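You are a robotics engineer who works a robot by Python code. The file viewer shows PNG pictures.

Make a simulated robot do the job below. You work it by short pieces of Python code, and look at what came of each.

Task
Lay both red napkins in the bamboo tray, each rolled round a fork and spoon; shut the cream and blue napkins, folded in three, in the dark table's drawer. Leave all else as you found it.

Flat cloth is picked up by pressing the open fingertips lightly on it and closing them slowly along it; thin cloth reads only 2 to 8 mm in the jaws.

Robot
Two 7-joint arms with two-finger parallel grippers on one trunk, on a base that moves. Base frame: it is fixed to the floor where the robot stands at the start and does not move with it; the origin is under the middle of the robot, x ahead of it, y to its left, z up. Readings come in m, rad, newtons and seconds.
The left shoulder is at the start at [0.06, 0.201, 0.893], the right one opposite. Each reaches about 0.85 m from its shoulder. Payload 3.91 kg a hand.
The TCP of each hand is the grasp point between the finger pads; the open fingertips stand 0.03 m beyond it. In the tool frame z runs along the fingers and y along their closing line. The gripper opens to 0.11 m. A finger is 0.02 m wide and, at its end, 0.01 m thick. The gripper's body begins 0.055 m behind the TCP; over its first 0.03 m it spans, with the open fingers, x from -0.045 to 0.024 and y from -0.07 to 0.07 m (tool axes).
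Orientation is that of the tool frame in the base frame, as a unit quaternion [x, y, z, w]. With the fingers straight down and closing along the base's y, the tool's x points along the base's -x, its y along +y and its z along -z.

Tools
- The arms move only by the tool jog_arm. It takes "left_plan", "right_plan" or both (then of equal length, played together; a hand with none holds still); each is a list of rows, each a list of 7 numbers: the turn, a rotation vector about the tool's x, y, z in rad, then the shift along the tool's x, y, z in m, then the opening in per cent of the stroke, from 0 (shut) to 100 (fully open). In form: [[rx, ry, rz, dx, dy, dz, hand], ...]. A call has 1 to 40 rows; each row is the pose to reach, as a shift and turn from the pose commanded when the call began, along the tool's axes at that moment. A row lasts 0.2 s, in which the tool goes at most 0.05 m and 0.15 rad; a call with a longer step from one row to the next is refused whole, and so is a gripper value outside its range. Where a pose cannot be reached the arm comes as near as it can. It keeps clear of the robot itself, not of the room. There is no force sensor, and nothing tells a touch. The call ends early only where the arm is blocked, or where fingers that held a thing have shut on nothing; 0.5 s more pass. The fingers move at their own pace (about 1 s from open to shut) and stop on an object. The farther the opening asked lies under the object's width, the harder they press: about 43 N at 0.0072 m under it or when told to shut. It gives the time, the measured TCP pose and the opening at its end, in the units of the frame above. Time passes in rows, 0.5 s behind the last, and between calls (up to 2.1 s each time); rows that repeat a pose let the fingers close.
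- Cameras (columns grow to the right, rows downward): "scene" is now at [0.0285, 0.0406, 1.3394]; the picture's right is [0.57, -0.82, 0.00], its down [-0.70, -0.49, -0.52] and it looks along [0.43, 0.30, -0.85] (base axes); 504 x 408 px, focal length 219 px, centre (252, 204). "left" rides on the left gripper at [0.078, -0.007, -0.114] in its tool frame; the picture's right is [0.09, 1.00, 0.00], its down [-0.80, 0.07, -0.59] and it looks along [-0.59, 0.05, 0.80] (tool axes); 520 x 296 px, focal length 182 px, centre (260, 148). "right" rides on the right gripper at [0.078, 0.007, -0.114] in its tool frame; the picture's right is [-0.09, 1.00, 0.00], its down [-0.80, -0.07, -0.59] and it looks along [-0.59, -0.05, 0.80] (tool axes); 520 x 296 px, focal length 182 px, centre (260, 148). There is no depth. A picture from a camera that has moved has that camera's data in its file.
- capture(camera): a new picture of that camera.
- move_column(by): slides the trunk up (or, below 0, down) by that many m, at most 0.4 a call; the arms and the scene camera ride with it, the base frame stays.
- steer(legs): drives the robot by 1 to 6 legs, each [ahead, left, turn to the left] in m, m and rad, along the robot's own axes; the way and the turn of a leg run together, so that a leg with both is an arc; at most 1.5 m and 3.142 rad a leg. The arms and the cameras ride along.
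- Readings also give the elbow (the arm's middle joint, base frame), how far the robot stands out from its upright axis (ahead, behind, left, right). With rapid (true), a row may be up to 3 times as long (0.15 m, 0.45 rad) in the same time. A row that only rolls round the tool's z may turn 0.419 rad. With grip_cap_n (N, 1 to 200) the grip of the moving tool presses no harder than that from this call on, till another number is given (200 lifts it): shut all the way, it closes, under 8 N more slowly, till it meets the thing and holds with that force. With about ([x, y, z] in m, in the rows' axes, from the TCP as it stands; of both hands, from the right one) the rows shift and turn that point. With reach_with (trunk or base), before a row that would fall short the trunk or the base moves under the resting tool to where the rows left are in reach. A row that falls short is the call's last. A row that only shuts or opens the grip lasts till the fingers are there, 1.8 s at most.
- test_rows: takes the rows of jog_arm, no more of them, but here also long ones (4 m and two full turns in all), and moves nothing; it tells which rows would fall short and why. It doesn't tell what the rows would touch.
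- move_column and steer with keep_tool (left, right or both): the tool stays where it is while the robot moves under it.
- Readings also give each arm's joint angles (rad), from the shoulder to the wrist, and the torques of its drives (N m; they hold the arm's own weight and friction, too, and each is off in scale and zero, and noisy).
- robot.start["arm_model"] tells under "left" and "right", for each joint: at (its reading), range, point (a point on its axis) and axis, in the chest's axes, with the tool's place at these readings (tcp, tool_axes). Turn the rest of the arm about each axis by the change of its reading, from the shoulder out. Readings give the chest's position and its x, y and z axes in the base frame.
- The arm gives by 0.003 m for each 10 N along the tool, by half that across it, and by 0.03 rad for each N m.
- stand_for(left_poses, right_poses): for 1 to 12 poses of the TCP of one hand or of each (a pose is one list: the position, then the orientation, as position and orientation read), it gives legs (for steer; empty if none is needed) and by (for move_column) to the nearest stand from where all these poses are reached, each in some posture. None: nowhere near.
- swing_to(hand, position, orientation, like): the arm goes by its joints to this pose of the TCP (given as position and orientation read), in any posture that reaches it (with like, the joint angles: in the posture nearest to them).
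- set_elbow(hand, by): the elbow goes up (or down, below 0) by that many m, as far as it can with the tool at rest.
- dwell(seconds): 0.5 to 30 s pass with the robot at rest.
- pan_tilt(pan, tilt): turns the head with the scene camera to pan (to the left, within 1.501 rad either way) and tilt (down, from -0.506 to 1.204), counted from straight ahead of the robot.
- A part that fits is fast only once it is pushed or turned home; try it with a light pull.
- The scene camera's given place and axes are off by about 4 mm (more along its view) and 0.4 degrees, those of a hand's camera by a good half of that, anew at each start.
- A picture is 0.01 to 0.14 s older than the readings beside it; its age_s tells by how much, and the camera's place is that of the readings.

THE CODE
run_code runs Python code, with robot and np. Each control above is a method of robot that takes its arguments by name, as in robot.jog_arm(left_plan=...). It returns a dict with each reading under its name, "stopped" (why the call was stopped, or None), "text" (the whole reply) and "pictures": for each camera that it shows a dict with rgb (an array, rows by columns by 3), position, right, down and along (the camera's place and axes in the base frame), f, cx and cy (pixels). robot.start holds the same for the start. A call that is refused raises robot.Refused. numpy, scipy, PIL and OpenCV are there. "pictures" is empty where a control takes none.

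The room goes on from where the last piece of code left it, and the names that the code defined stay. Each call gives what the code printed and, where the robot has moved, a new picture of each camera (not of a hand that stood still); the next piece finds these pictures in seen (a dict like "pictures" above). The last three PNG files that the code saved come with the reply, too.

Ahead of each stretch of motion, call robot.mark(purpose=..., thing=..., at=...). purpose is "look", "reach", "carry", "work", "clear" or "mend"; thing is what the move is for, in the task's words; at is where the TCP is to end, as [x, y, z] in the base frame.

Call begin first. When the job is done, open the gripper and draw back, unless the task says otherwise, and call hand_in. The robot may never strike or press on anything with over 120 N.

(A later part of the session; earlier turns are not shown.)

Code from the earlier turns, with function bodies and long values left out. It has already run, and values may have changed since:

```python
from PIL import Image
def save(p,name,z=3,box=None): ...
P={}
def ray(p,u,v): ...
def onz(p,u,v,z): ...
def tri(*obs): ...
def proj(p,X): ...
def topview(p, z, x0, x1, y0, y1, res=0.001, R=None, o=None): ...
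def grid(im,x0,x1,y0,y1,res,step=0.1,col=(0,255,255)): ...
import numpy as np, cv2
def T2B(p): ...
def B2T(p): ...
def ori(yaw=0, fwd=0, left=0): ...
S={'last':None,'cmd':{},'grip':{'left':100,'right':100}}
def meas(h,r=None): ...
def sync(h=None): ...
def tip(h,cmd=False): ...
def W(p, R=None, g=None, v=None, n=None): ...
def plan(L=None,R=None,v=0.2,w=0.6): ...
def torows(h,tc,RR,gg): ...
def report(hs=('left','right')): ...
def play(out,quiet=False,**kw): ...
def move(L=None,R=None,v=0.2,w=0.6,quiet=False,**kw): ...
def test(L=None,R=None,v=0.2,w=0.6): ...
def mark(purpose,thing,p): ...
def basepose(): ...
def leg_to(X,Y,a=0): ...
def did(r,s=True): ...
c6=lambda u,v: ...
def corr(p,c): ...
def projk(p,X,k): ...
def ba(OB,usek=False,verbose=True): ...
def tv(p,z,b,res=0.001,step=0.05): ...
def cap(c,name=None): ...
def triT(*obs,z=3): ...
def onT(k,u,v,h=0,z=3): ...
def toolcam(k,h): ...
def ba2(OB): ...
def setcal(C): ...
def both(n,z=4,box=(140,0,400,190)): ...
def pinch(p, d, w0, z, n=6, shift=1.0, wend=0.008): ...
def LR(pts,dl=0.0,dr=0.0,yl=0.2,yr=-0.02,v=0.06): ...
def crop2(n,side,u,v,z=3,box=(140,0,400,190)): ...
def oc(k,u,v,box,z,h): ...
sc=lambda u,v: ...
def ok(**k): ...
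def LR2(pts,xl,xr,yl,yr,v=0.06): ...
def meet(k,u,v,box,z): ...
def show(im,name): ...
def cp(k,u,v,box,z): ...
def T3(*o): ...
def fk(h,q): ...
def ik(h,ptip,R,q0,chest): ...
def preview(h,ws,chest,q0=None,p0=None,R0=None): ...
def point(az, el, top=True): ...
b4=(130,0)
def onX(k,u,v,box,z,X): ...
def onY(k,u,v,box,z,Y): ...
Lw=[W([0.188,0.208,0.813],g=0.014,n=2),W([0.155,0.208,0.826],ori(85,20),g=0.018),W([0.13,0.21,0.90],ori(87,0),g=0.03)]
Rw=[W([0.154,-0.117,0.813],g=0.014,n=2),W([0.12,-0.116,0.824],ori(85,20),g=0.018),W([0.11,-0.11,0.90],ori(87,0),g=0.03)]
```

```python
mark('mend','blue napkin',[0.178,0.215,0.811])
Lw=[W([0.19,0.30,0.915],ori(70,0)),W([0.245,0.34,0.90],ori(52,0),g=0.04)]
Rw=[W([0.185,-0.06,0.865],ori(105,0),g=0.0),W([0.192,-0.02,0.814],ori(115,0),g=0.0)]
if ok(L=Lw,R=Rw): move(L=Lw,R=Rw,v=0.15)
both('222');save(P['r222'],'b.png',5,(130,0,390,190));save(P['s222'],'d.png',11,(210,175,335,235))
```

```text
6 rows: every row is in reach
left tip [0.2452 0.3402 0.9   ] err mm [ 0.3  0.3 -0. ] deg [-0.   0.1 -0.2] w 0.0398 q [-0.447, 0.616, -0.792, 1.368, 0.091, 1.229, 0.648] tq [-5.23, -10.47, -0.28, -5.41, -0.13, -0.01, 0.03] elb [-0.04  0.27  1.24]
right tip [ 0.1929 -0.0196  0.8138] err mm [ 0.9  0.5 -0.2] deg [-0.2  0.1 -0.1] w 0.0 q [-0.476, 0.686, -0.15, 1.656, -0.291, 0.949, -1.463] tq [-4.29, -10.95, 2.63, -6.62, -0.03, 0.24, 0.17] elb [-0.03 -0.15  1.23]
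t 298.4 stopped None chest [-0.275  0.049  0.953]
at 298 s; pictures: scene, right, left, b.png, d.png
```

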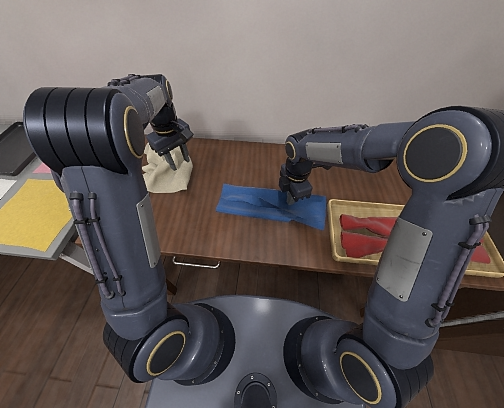

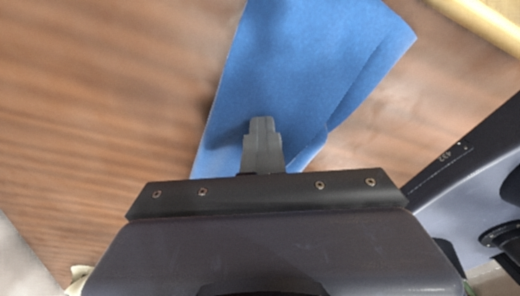

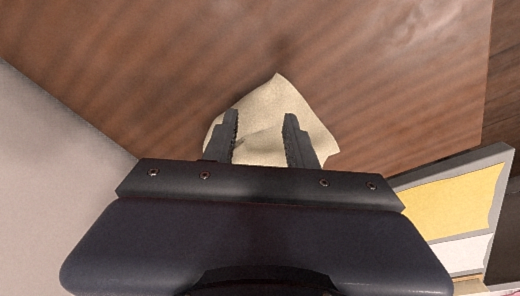

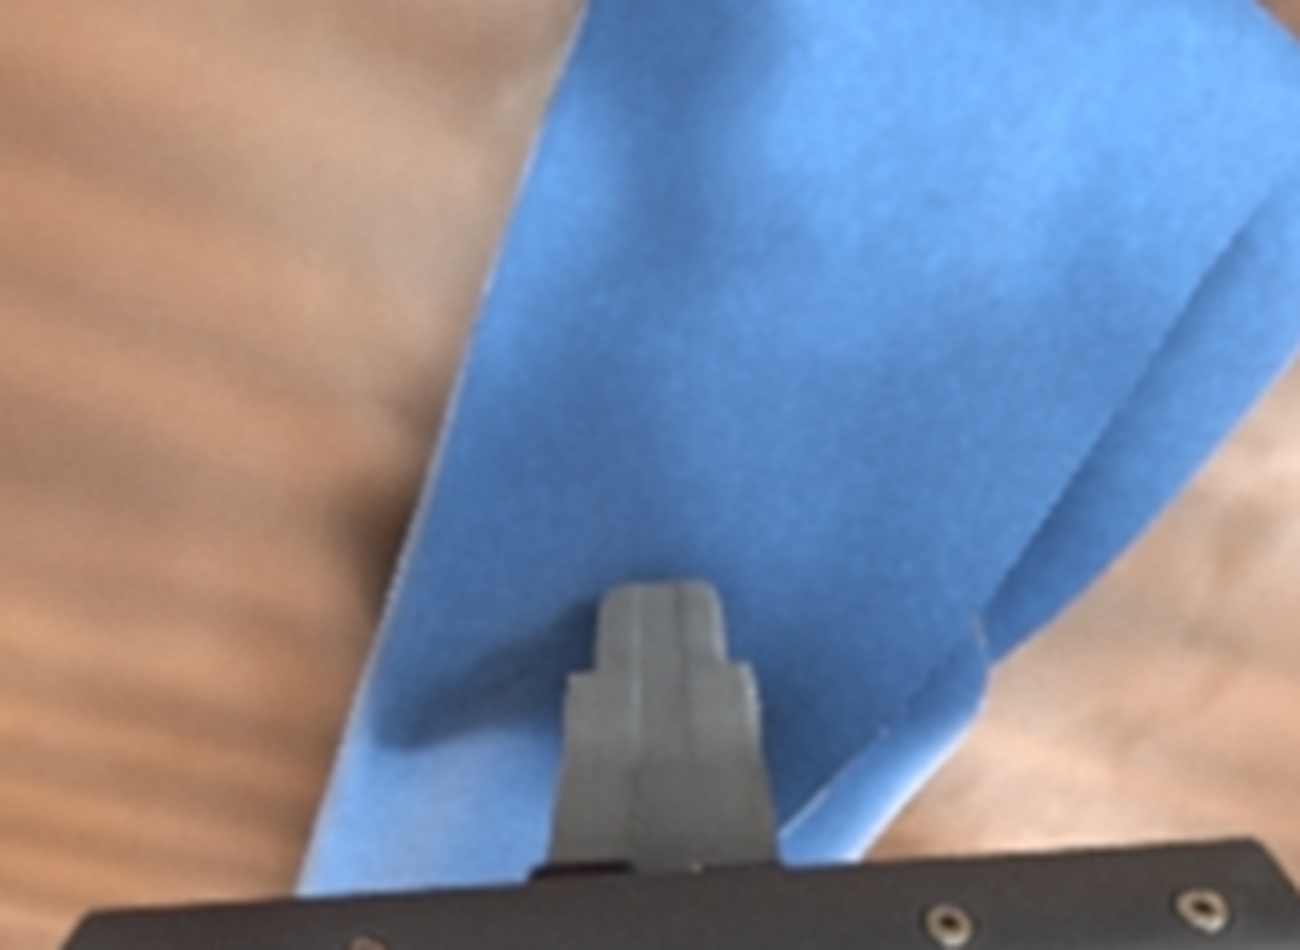

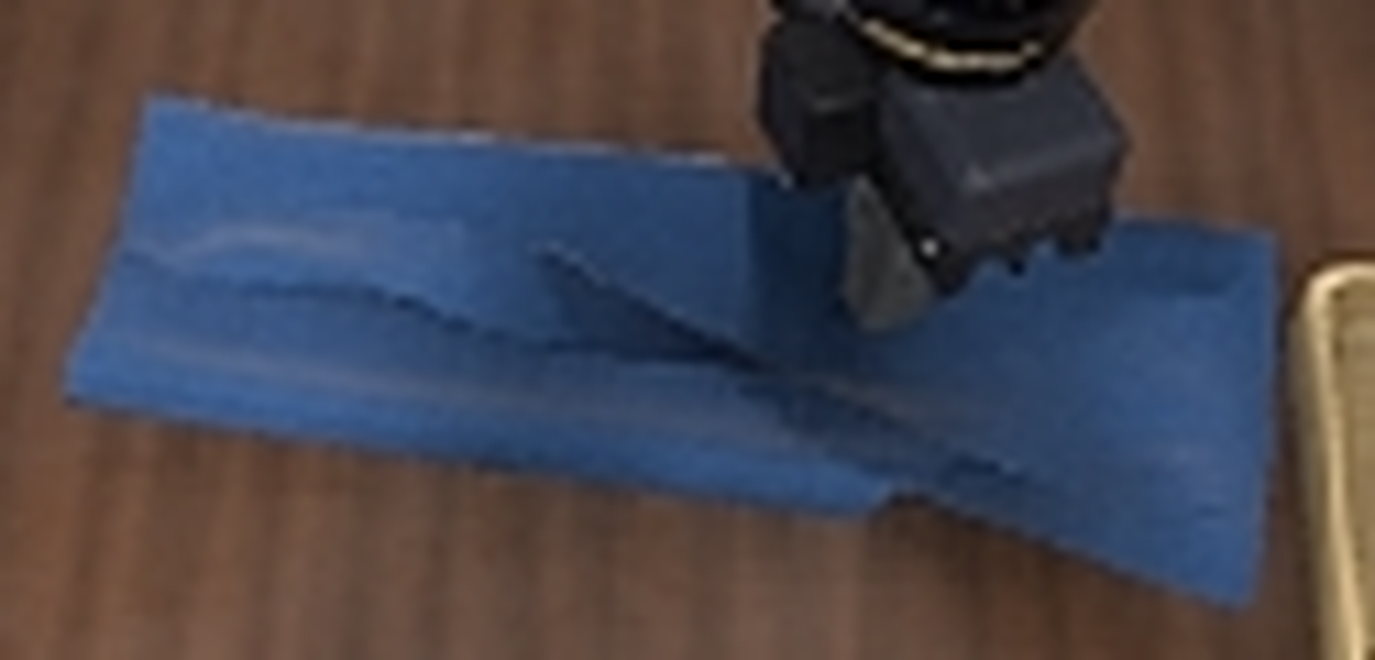

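```python
Rw=[W([0.182,0.03,0.8155]),W([0.178,0.09,0.815]),W([0.180,0.16,0.814]),W([0.178,0.205,0.814]),W([0.16,0.222,0.825],v=0.08),W([0.15,0.20,0.90],ori(100,0),v=0.15)]
Lw=[W([0.245,0.37,0.90]),W([0.245,0.40,0.90]),W([0.245,0.44,0.90]),W([0.247,0.47,0.895]),W([0.25,0.49,0.89]),W([0.252,0.515,0.87])]
if ok(L=Lw,R=Rw): move(L=Lw,R=Rw,v=0.09)
both('223');save(P['r223'],'b.png',3);save(P['l223'],'c.png',5,(130,0,390,190));save(P['s223'],'d.png',11,(210,175,335,235))
```

```text
13 rows: every row is in reach
left tip [0.2521 0.5145 0.8703] err mm [-0.  -0.4  0.3] deg [-0.1 -0.1 -0.2] w 0.0398 q [0.007, 0.719, -0.764, 1.079, 0.19, 1.295, 0.288] tq [-6.3, -14.21, -1.16, -5.09, -0.11, -0.17, 0.11] elb [0.   0.34 1.19]
right tip [0.1502 0.2006 0.8999] err mm [ 0.2  0.6 -0.1] deg [ 0.1 -0.1 -0. ] w 0.0 q [-0.881, 0.908, -0.11, 1.192, -0.161, 1.297, -0.878] tq [-4.34, -13.43, 1.75, -7.66, -0.16, 0.04, 0.14] elb [-0.05 -0.03  1.22]
t 303.3 stopped None chest [-0.275  0.05   0.953]
at 303 s; pictures: scene, right, left, b.png, c.png, d.png
```

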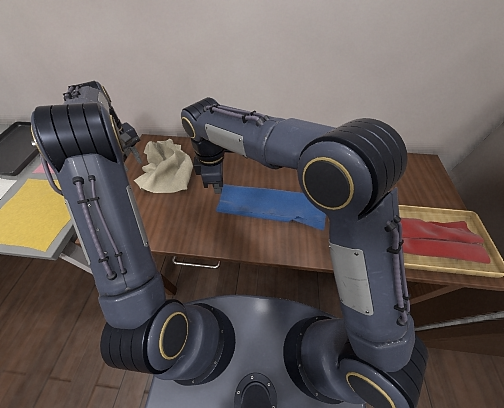

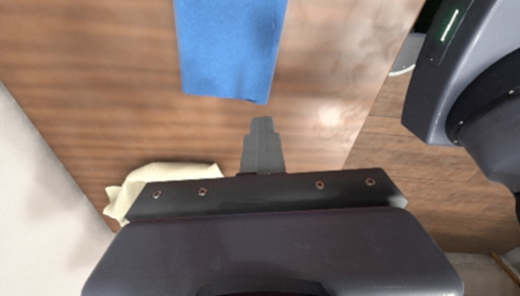

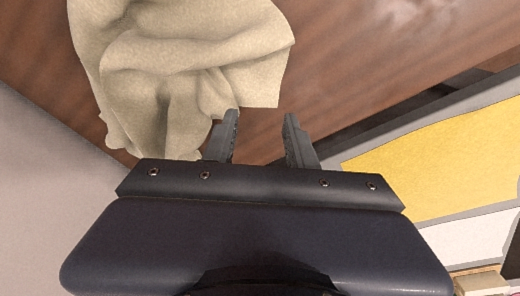

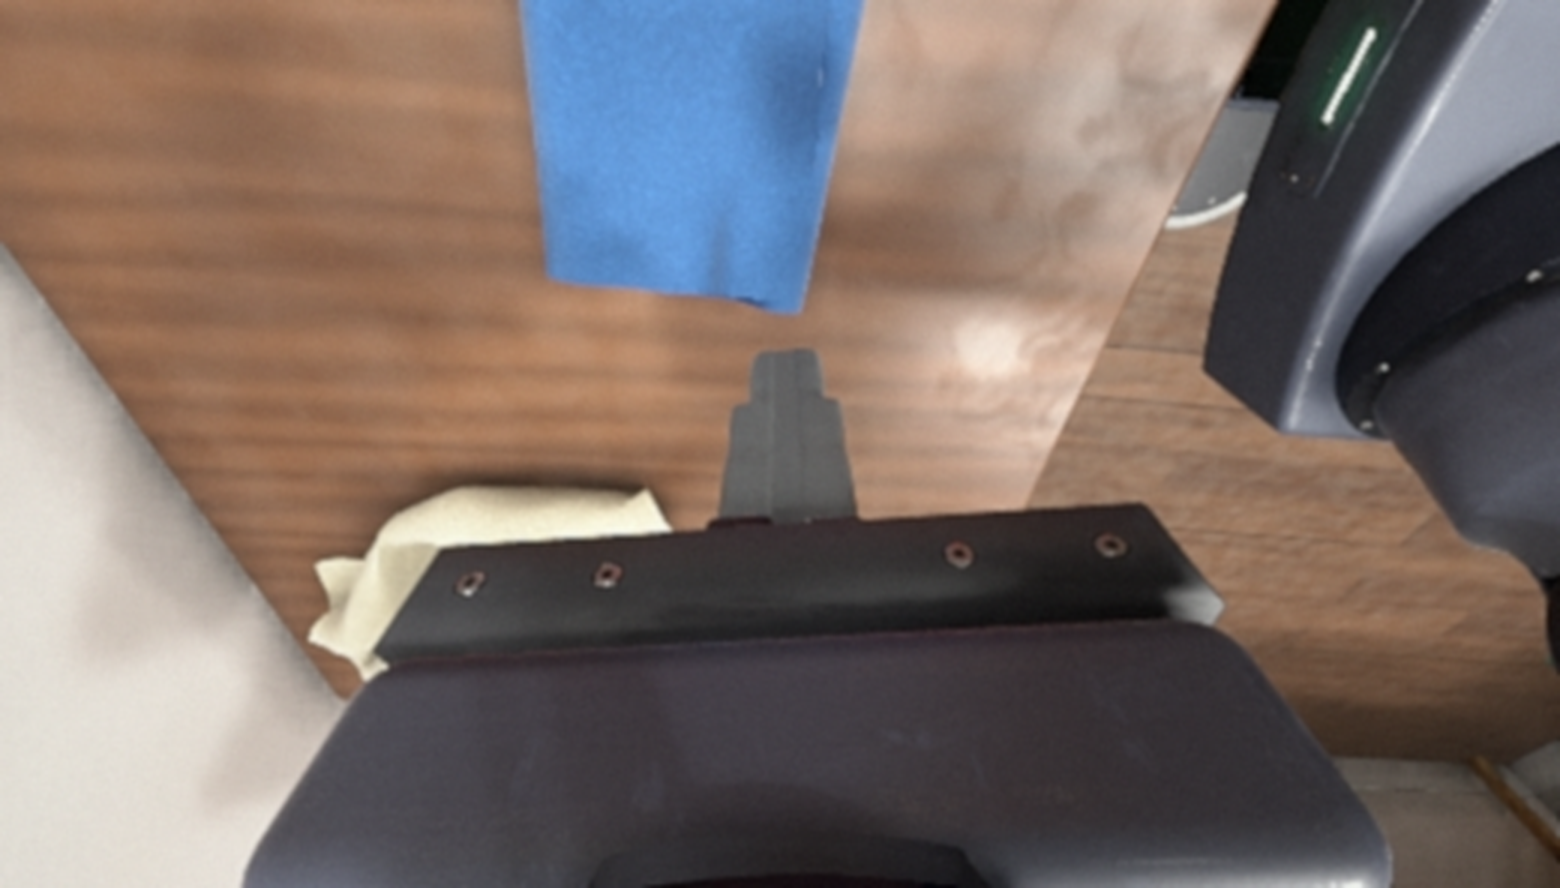

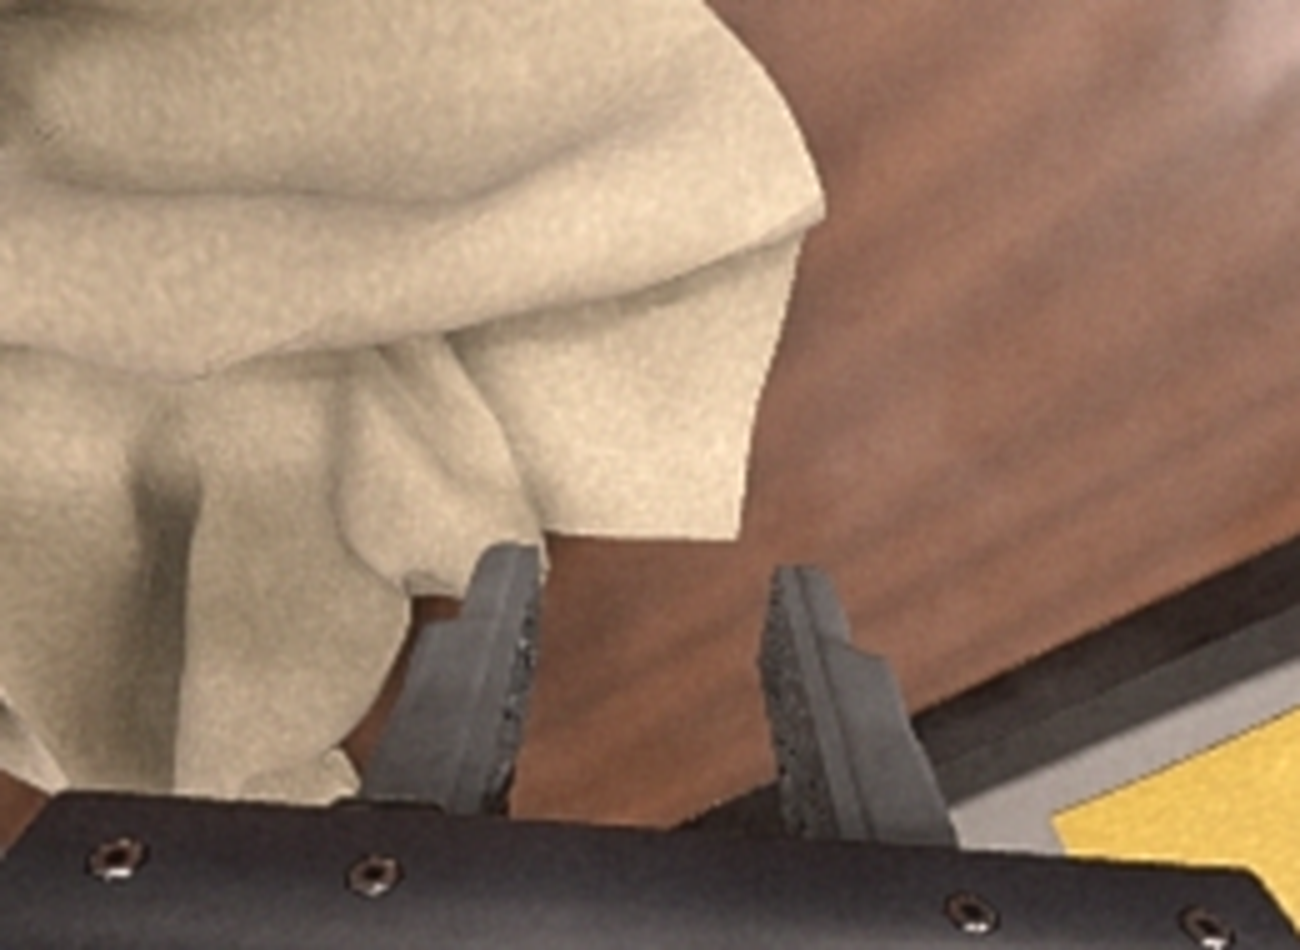

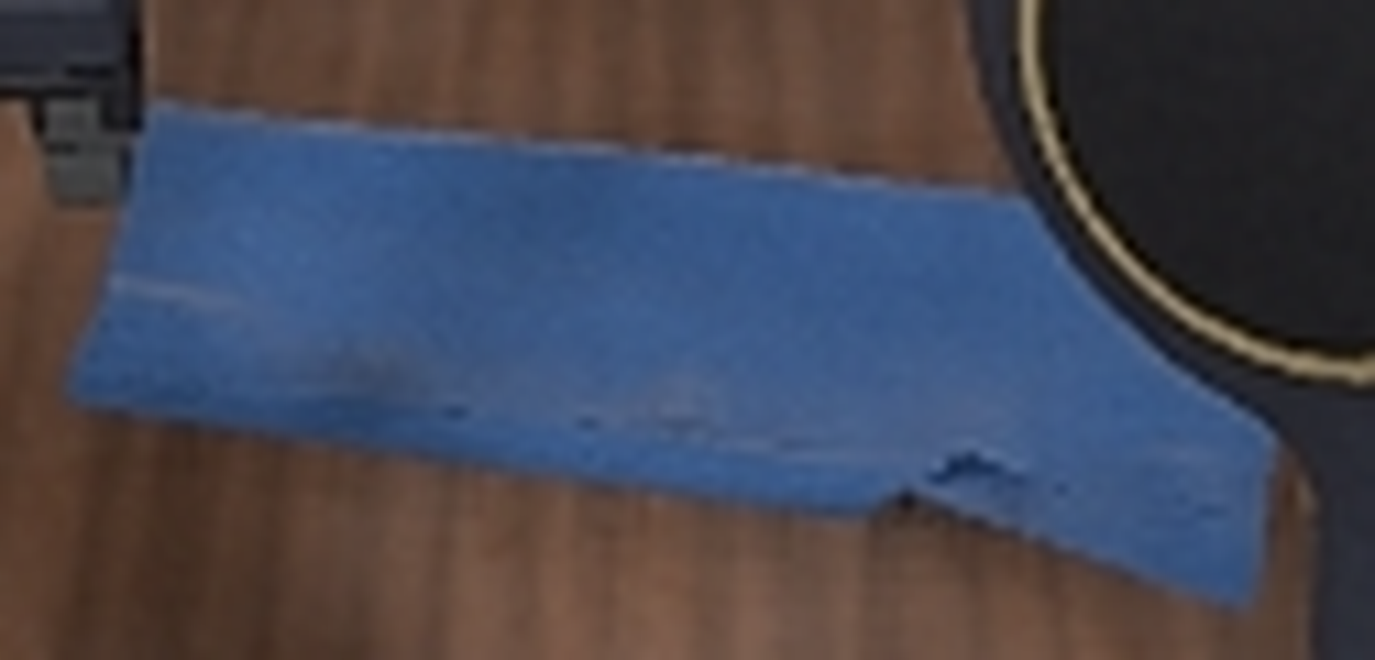

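```python
print(T3(cp('l223',738,540,b4,5),cp('s213',80,680,(128,132),14),cp('s200',105,625,(85,112),14)))
for u,v in [(738,540),(752,430),(800,240),(640,538),(548,532)]: print((u,v),oc('l223',u,v,b4,5,0.001))
print('corner far right',T3(cp('r223',315,563,(0,0),3),cp('s213',742,185,(128,132),14),cp('s200',780,200,(85,112),14)))
print('near right',T3(cp('r223',648,490,(0,0),3),cp('s213',825,798,(128,132),14),cp('l222',277,72,(0,0),1)))
show(tv(P['l223'],0.801,(0.18,0.36,0.42,0.58),0.0002,0.01),'c.png')
preview('right',[([0.24,-0.06,1.02],ori(90,0,80))],[-0.275,0.05,0.952]);
preview('right',[([0.24,-0.06,1.02],point(75,10,False)),([0.30,0.12,1.04],point(62,0,False)),([0.24,-0.1,1.18],ori(90,25))],[-0.275,0.05,0.952]);
```

```text
(array([0.2454, 0.5431, 0.7972]), [0.0003, 0.0005, 0.0002])
(738, 540) [0.2449 0.542  0.8005]
(752, 430) [0.2283 0.5198 0.8005]
(800, 240) [0.2006 0.491  0.8005]
(640, 538) [0.2652 0.528  0.8005]
(548, 532) [0.2837 0.514  0.8005]
corner far right (array([0.4428, 0.4226, 0.8021]), [0.0023, 0.0009, 0.0014])
near right (array([0.2185, 0.3359, 0.8047]), [0.0012, 0.0008, 0.0006])
right [ 0.24 -0.06  1.02] q [ 0.33  0.58  0.2   1.44  0.93  1.45 -2.01] err 0.0 elb [-0.04 -0.31  1.2 ] wrist [ 0.24 -0.29  1.06]
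right [ 0.24 -0.06  1.02] q [ 0.32  0.43  0.14  1.69  1.11  1.21 -2.1 ] err 0.0 elb [-0.08 -0.3   1.23] wrist [ 0.18 -0.28  1.06]
right [0.3  0.12 1.04] q [ 0.03  0.63  0.34  1.74  1.81  0.68 -2.58] err 0.0 elb [-0.02 -0.25  1.21] wrist [ 0.19 -0.09  1.04]
right [ 0.24 -0.1   1.18] q [-0.71  0.33 -0.31  1.01 -0.38  1.54 -1.26] err 0.0 elb [-0.13 -0.19  1.28] wrist [ 0.14 -0.1   1.39]
at 303 s; pictures: c.png
```

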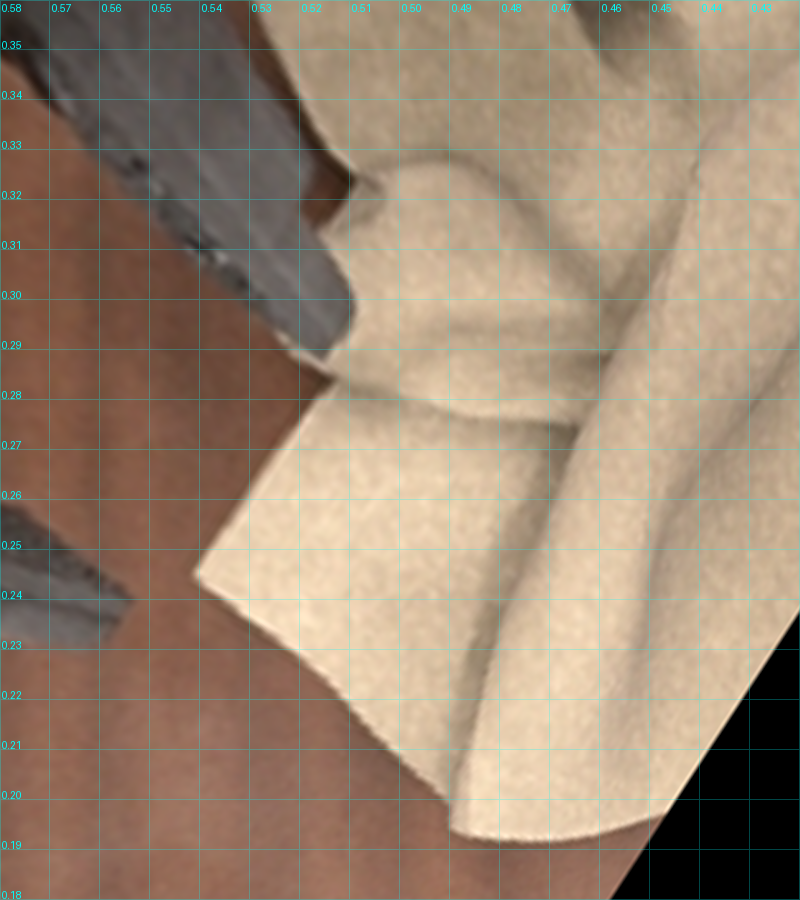

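```python
mark('reach','cream napkin',[0.238,0.514,0.7985])
pL=np.array([0.2377,0.514,0.7985])
Lw=[W(pL+[0,0.002,0.04],ori(140,0),g=0.044),W(pL+[0,0,0.008],ori(143,0),g=0.044),W(pL,v=0.03)]
Rw=[W([0.23,-0.03,1.0],point(78,25,False),g=0.03),W([0.24,-0.06,1.02],point(75,8,False),g=0.036),W(None)]
if ok(L=Lw,R=Rw): move(L=Lw,R=Rw,v=0.18,w=0.7)
both('224');save(P['l224'],'b.png',5,(130,0,390,190))
move(L=pinch(pL,np.array([1.,0,0]),0.044,0.7985,7,shift=0.0))
both('225');save(P['l225'],'c.png',5,(130,0,390,190))
```

```text
19 rows: every row is in reach
left tip [0.2376 0.5131 0.8012] err mm [-0.1 -0.9  2.7] deg [-0.1  0.1 -0.1] w 0.0427 q [-0.089, 0.88, -1.056, 1.23, 0.51, 1.159, 1.667] tq [-5.69, -11.63, -1.44, -3.29, 0.22, -0.07, 0.02] elb [0.04 0.3  1.16]
right tip [ 0.24   -0.0606  1.0203] err mm [-0.  -0.5  0.3] deg [-0.2 -0.3 -0.1] w 0.036 q [0.356, 0.429, 0.171, 1.707, 1.136, 1.213, -2.14] tq [-4.45, -10.72, 4.2, -6.2, 0.79, 0.67, 0.24] elb [-0.08 -0.3   1.22]
t 307.3 stopped None chest [-0.275  0.049  0.952]
left tip [0.2384 0.5131 0.8012] err mm [ 0.8 -1.   2.7] deg [ 0.2  0.1 -0. ] w 0.002 q [-0.091, 0.883, -1.058, 1.227, 0.508, 1.159, 1.674] tq [-5.52, -12.04, -2.1, -3.42, -0.02, -0.17, 0.06] elb [0.04 0.3  1.16]
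t 311.1 stopped None chest [-0.275  0.048  0.952]
at 311 s; pictures: scene, right, left, b.png, c.png
```

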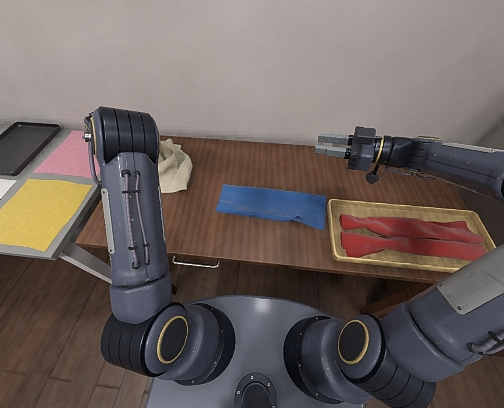

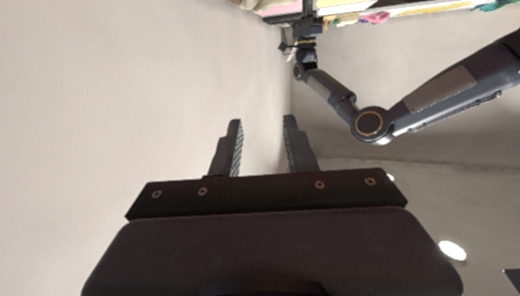

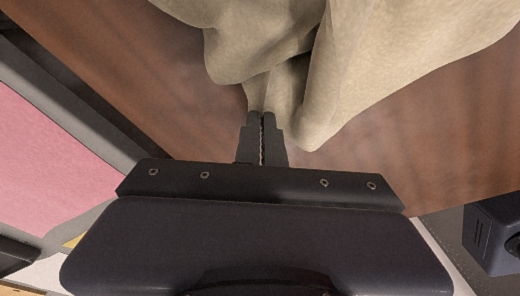

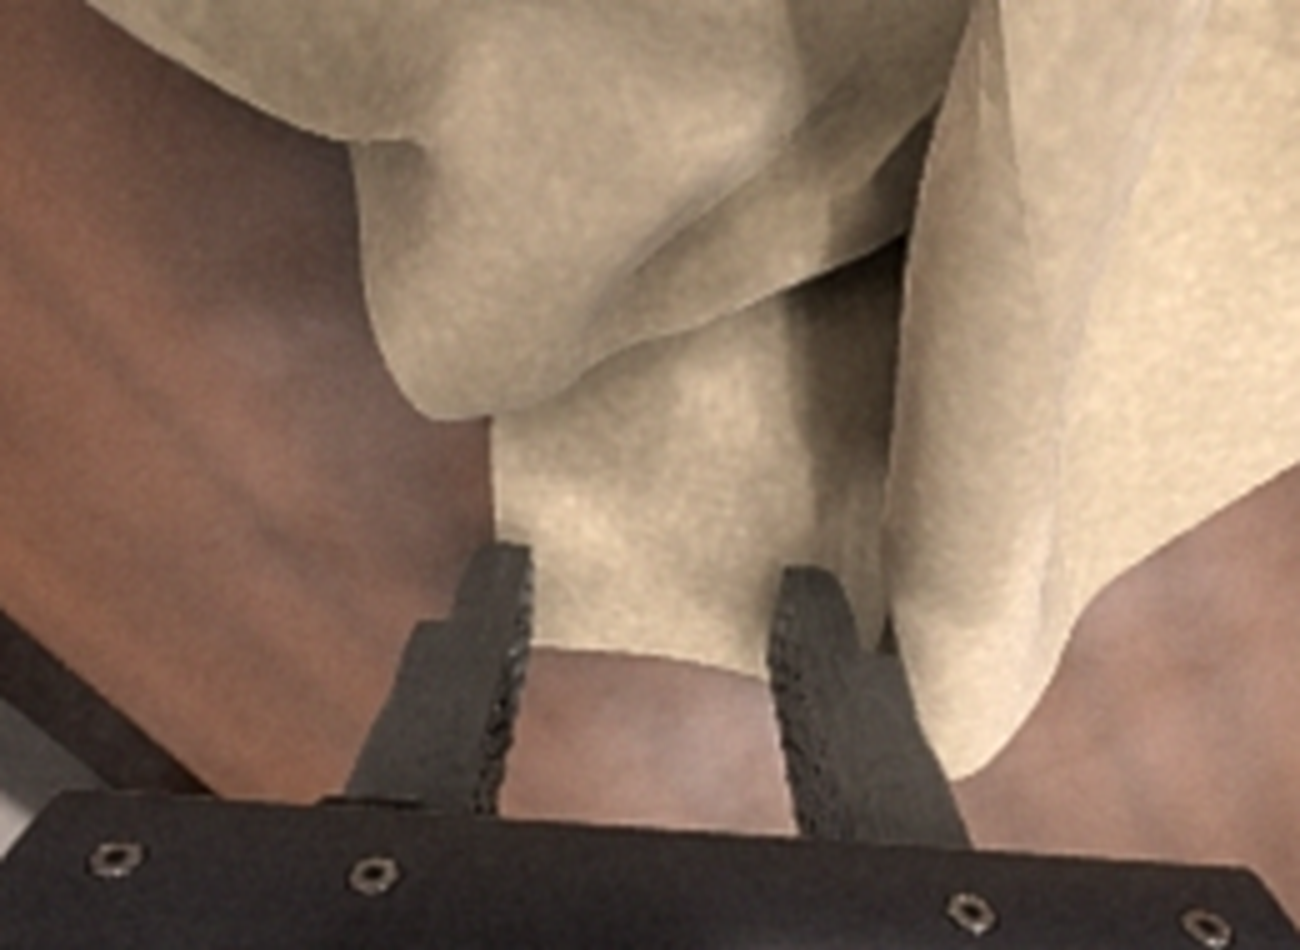

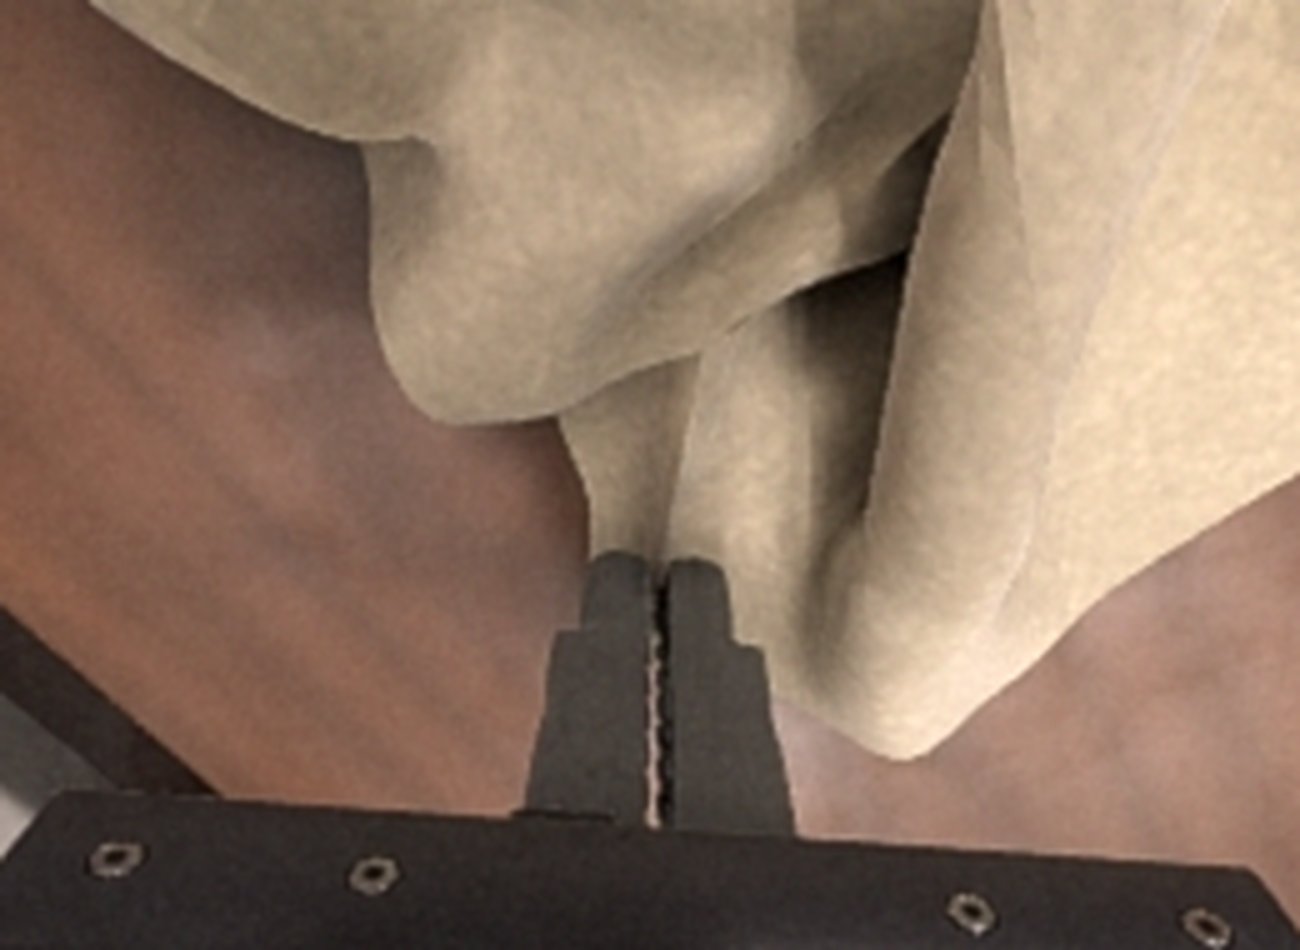

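```python
mark('carry','cream napkin',[0.31,0.47,1.33])
Lw=[W([0.243,0.508,0.87],ori(138,3),v=0.12),W([0.28,0.48,1.06],ori(115,25)),W([0.31,0.47,1.33],ori(90,70))]
if ok(L=Lw):
    move(L=Lw,v=0.2)
    r=did(robot.steer(legs=[leg_to(-0.278,0.415,0)],keep_tool='left'));print(r['stopped'],basepose());report()
both('226');save(P['s226'],'b.png',5,(130,0,370,230));save(P['r226'],'c.png',3);save(P['l226'],'d.png',3)
```

```text
16 rows: every row is in reach
left tip [0.3095 0.4689 1.3304] err mm [-0.5 -1.1  0.4] deg [-0.2  0.   0.1] w 0.002 q [-0.499, 0.199, -0.927, 0.846, 0.412, 0.939, 1.012] tq [-3.95, -3.4, 1.0, -5.93, 0.36, -1.17, 0.08] elb [-0.16  0.33  1.27]
t 315.3 stopped None chest [-0.275  0.049  0.952]
None [-0.2763  0.4152  0.002 ]
left tip [0.3099 0.4709 1.3301] err mm [0. 0. 0.] deg [0. 0. 0.] w 0.002 q [-1.361, 0.534, -1.141, 0.998, -0.246, 0.829, 1.965] tq [-3.49, -4.87, -1.05, -6.48, -0.39, -1.26, 0.11] elb [-0.18  0.56  1.28]
right tip [0.2382 0.3053 1.0205] err mm [0. 0. 0.] deg [0. 0. 0.] w 0.036 q [0.354, 0.433, 0.169, 1.702, 1.133, 1.213, -2.136] tq [-4.0, -11.37, 4.15, -6.24, 0.91, 0.73, 0.15] elb [-0.09  0.06  1.22]
t 323.6 stopped None chest [-0.278  0.415  0.952]
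at 324 s; pictures: scene, right, left, b.png, c.png, d.png
```

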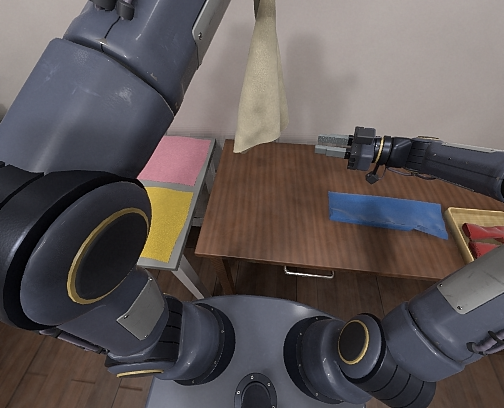

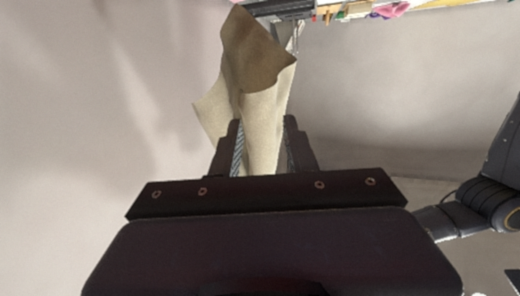

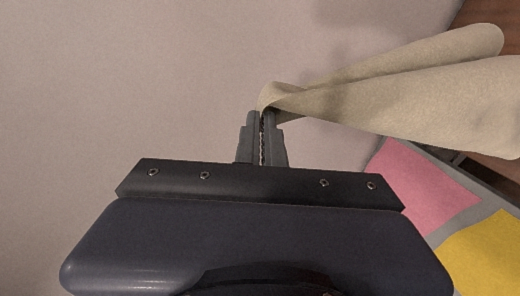

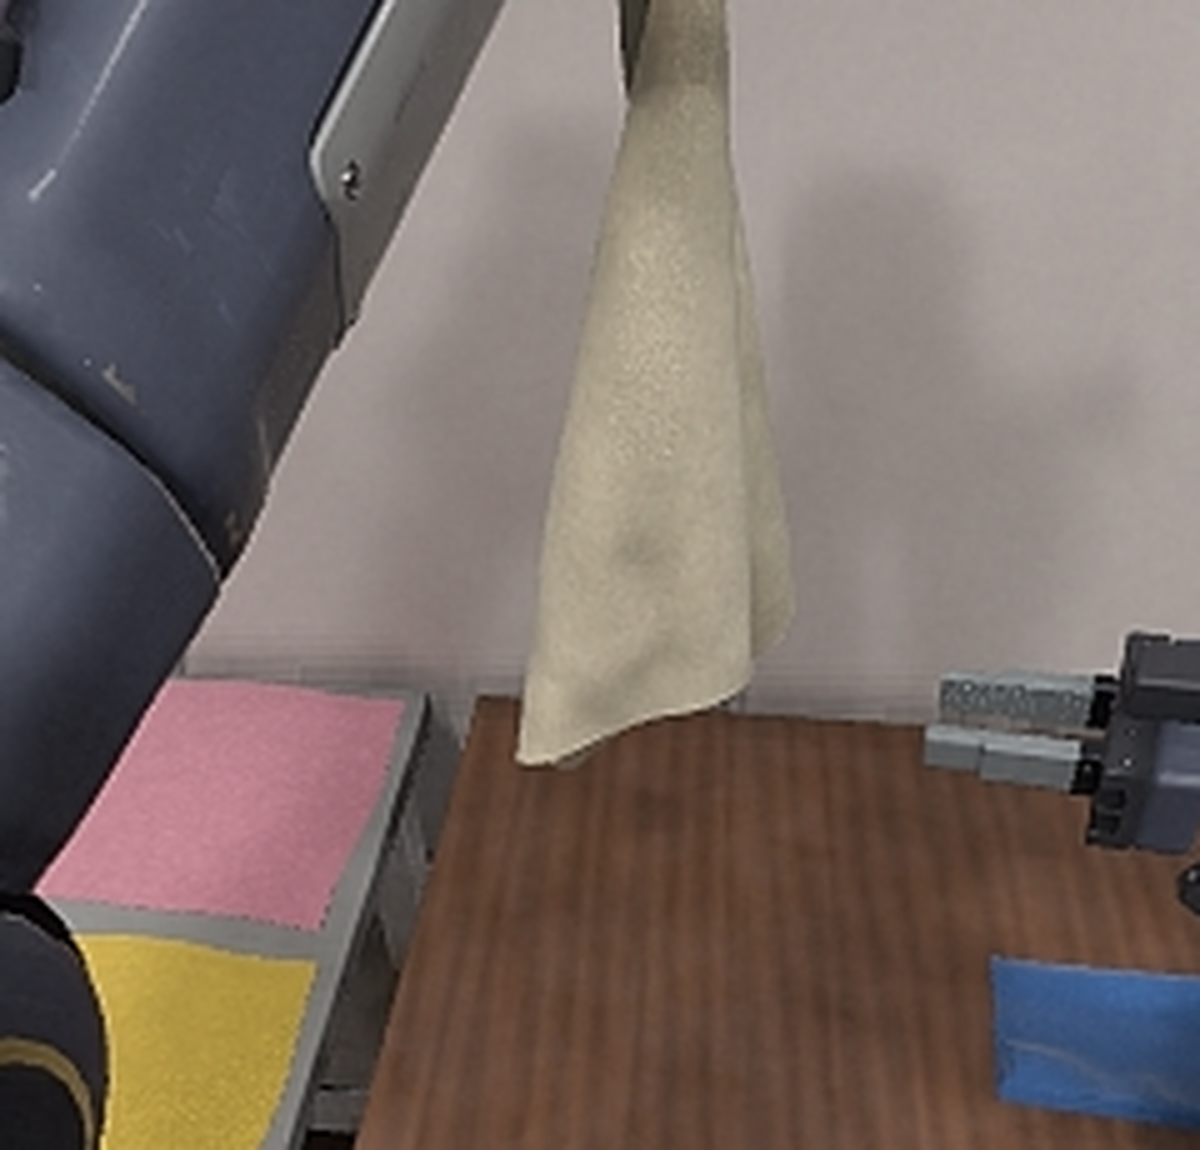

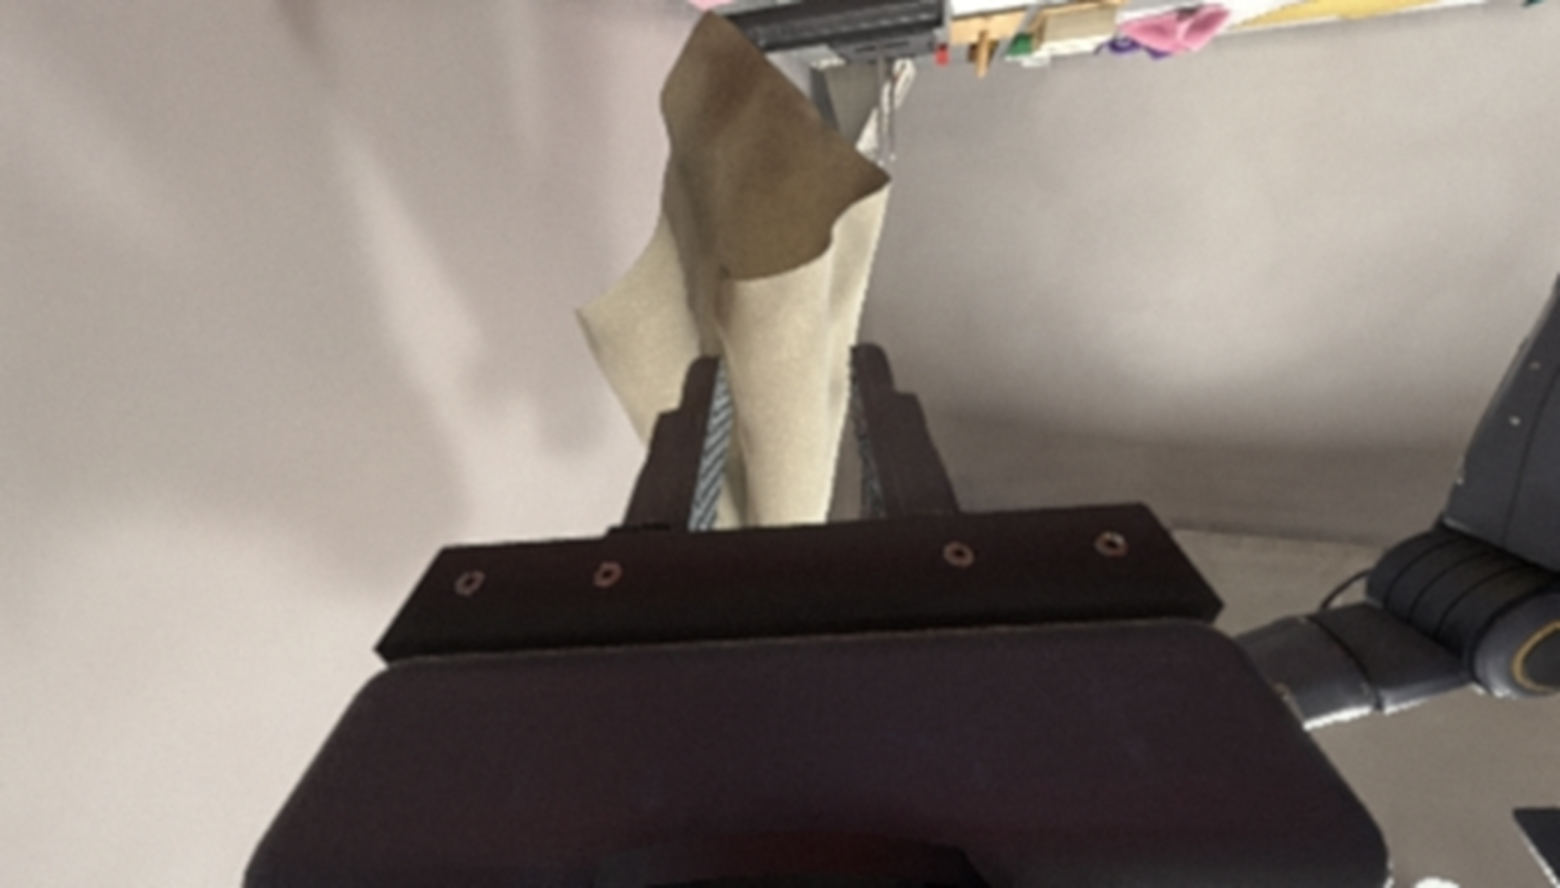

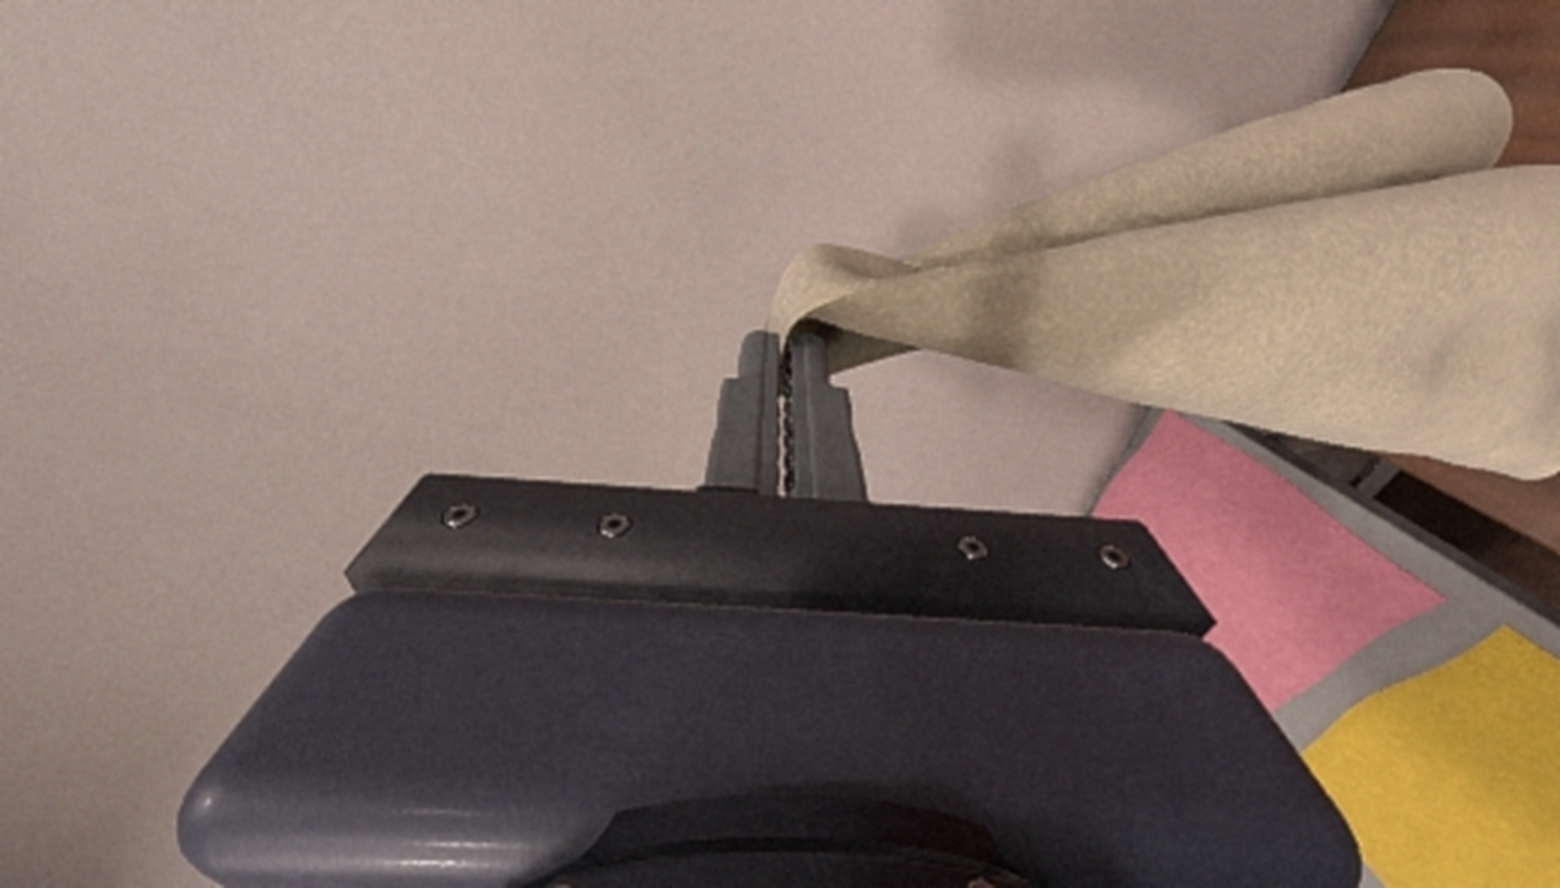

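```python
cap('right','r227');cap('scene','s227');cap('left','l227')
def gam(k,box,z,name,g=0.6,flip=False):
    im=Image.fromarray(P[k]['rgb']).crop(box);im=im.resize((im.width*z,im.height*z),Image.BICUBIC)
    a=(255*(np.asarray(im)/255.)**g).astype(np.uint8);Image.fromarray(a).save(name)
gam('r227',(180,0,310,150),8,'b.png',0.8)
save(P['s227'],'c.png',12,(220,80,305,165))
bs=(130,0)
print('low',T3(cp('s226',570,770,bs,5),cp('r226',710,10,(0,0),3)))
print('nearleft',T3(cp('s226',518,762,bs,5),cp('r226',888,178,(0,0),3)))
print('near lobe right',T3(cp('s226',750,688,bs,5),cp('r226',790,275,(0,0),3)))
print('far lobe',T3(cp('s226',795,610,bs,5),cp('r226',590,305,(0,0),3)))
print('far lobe',T3(cp('l226',1495,80,(0,0),3),cp('r226',590,305,(0,0),3)))
```

```text
low (array([0.3253, 0.5122, 0.8872]), [0.0028, 0.0028])
nearleft (array([0.2296, 0.527 , 0.978 ]), [0.0026, 0.0026])
near lobe right (array([0.2614, 0.4014, 1.0097]), [0.0001, 0.0001])
far lobe (array([0.3439, 0.3734, 1.0097]), [0.0062, 0.0062])
far lobe (array([0.3409, 0.3763, 1.0116]), [0.0087, 0.0087])
at 324 s; pictures: b.png, c.png
```

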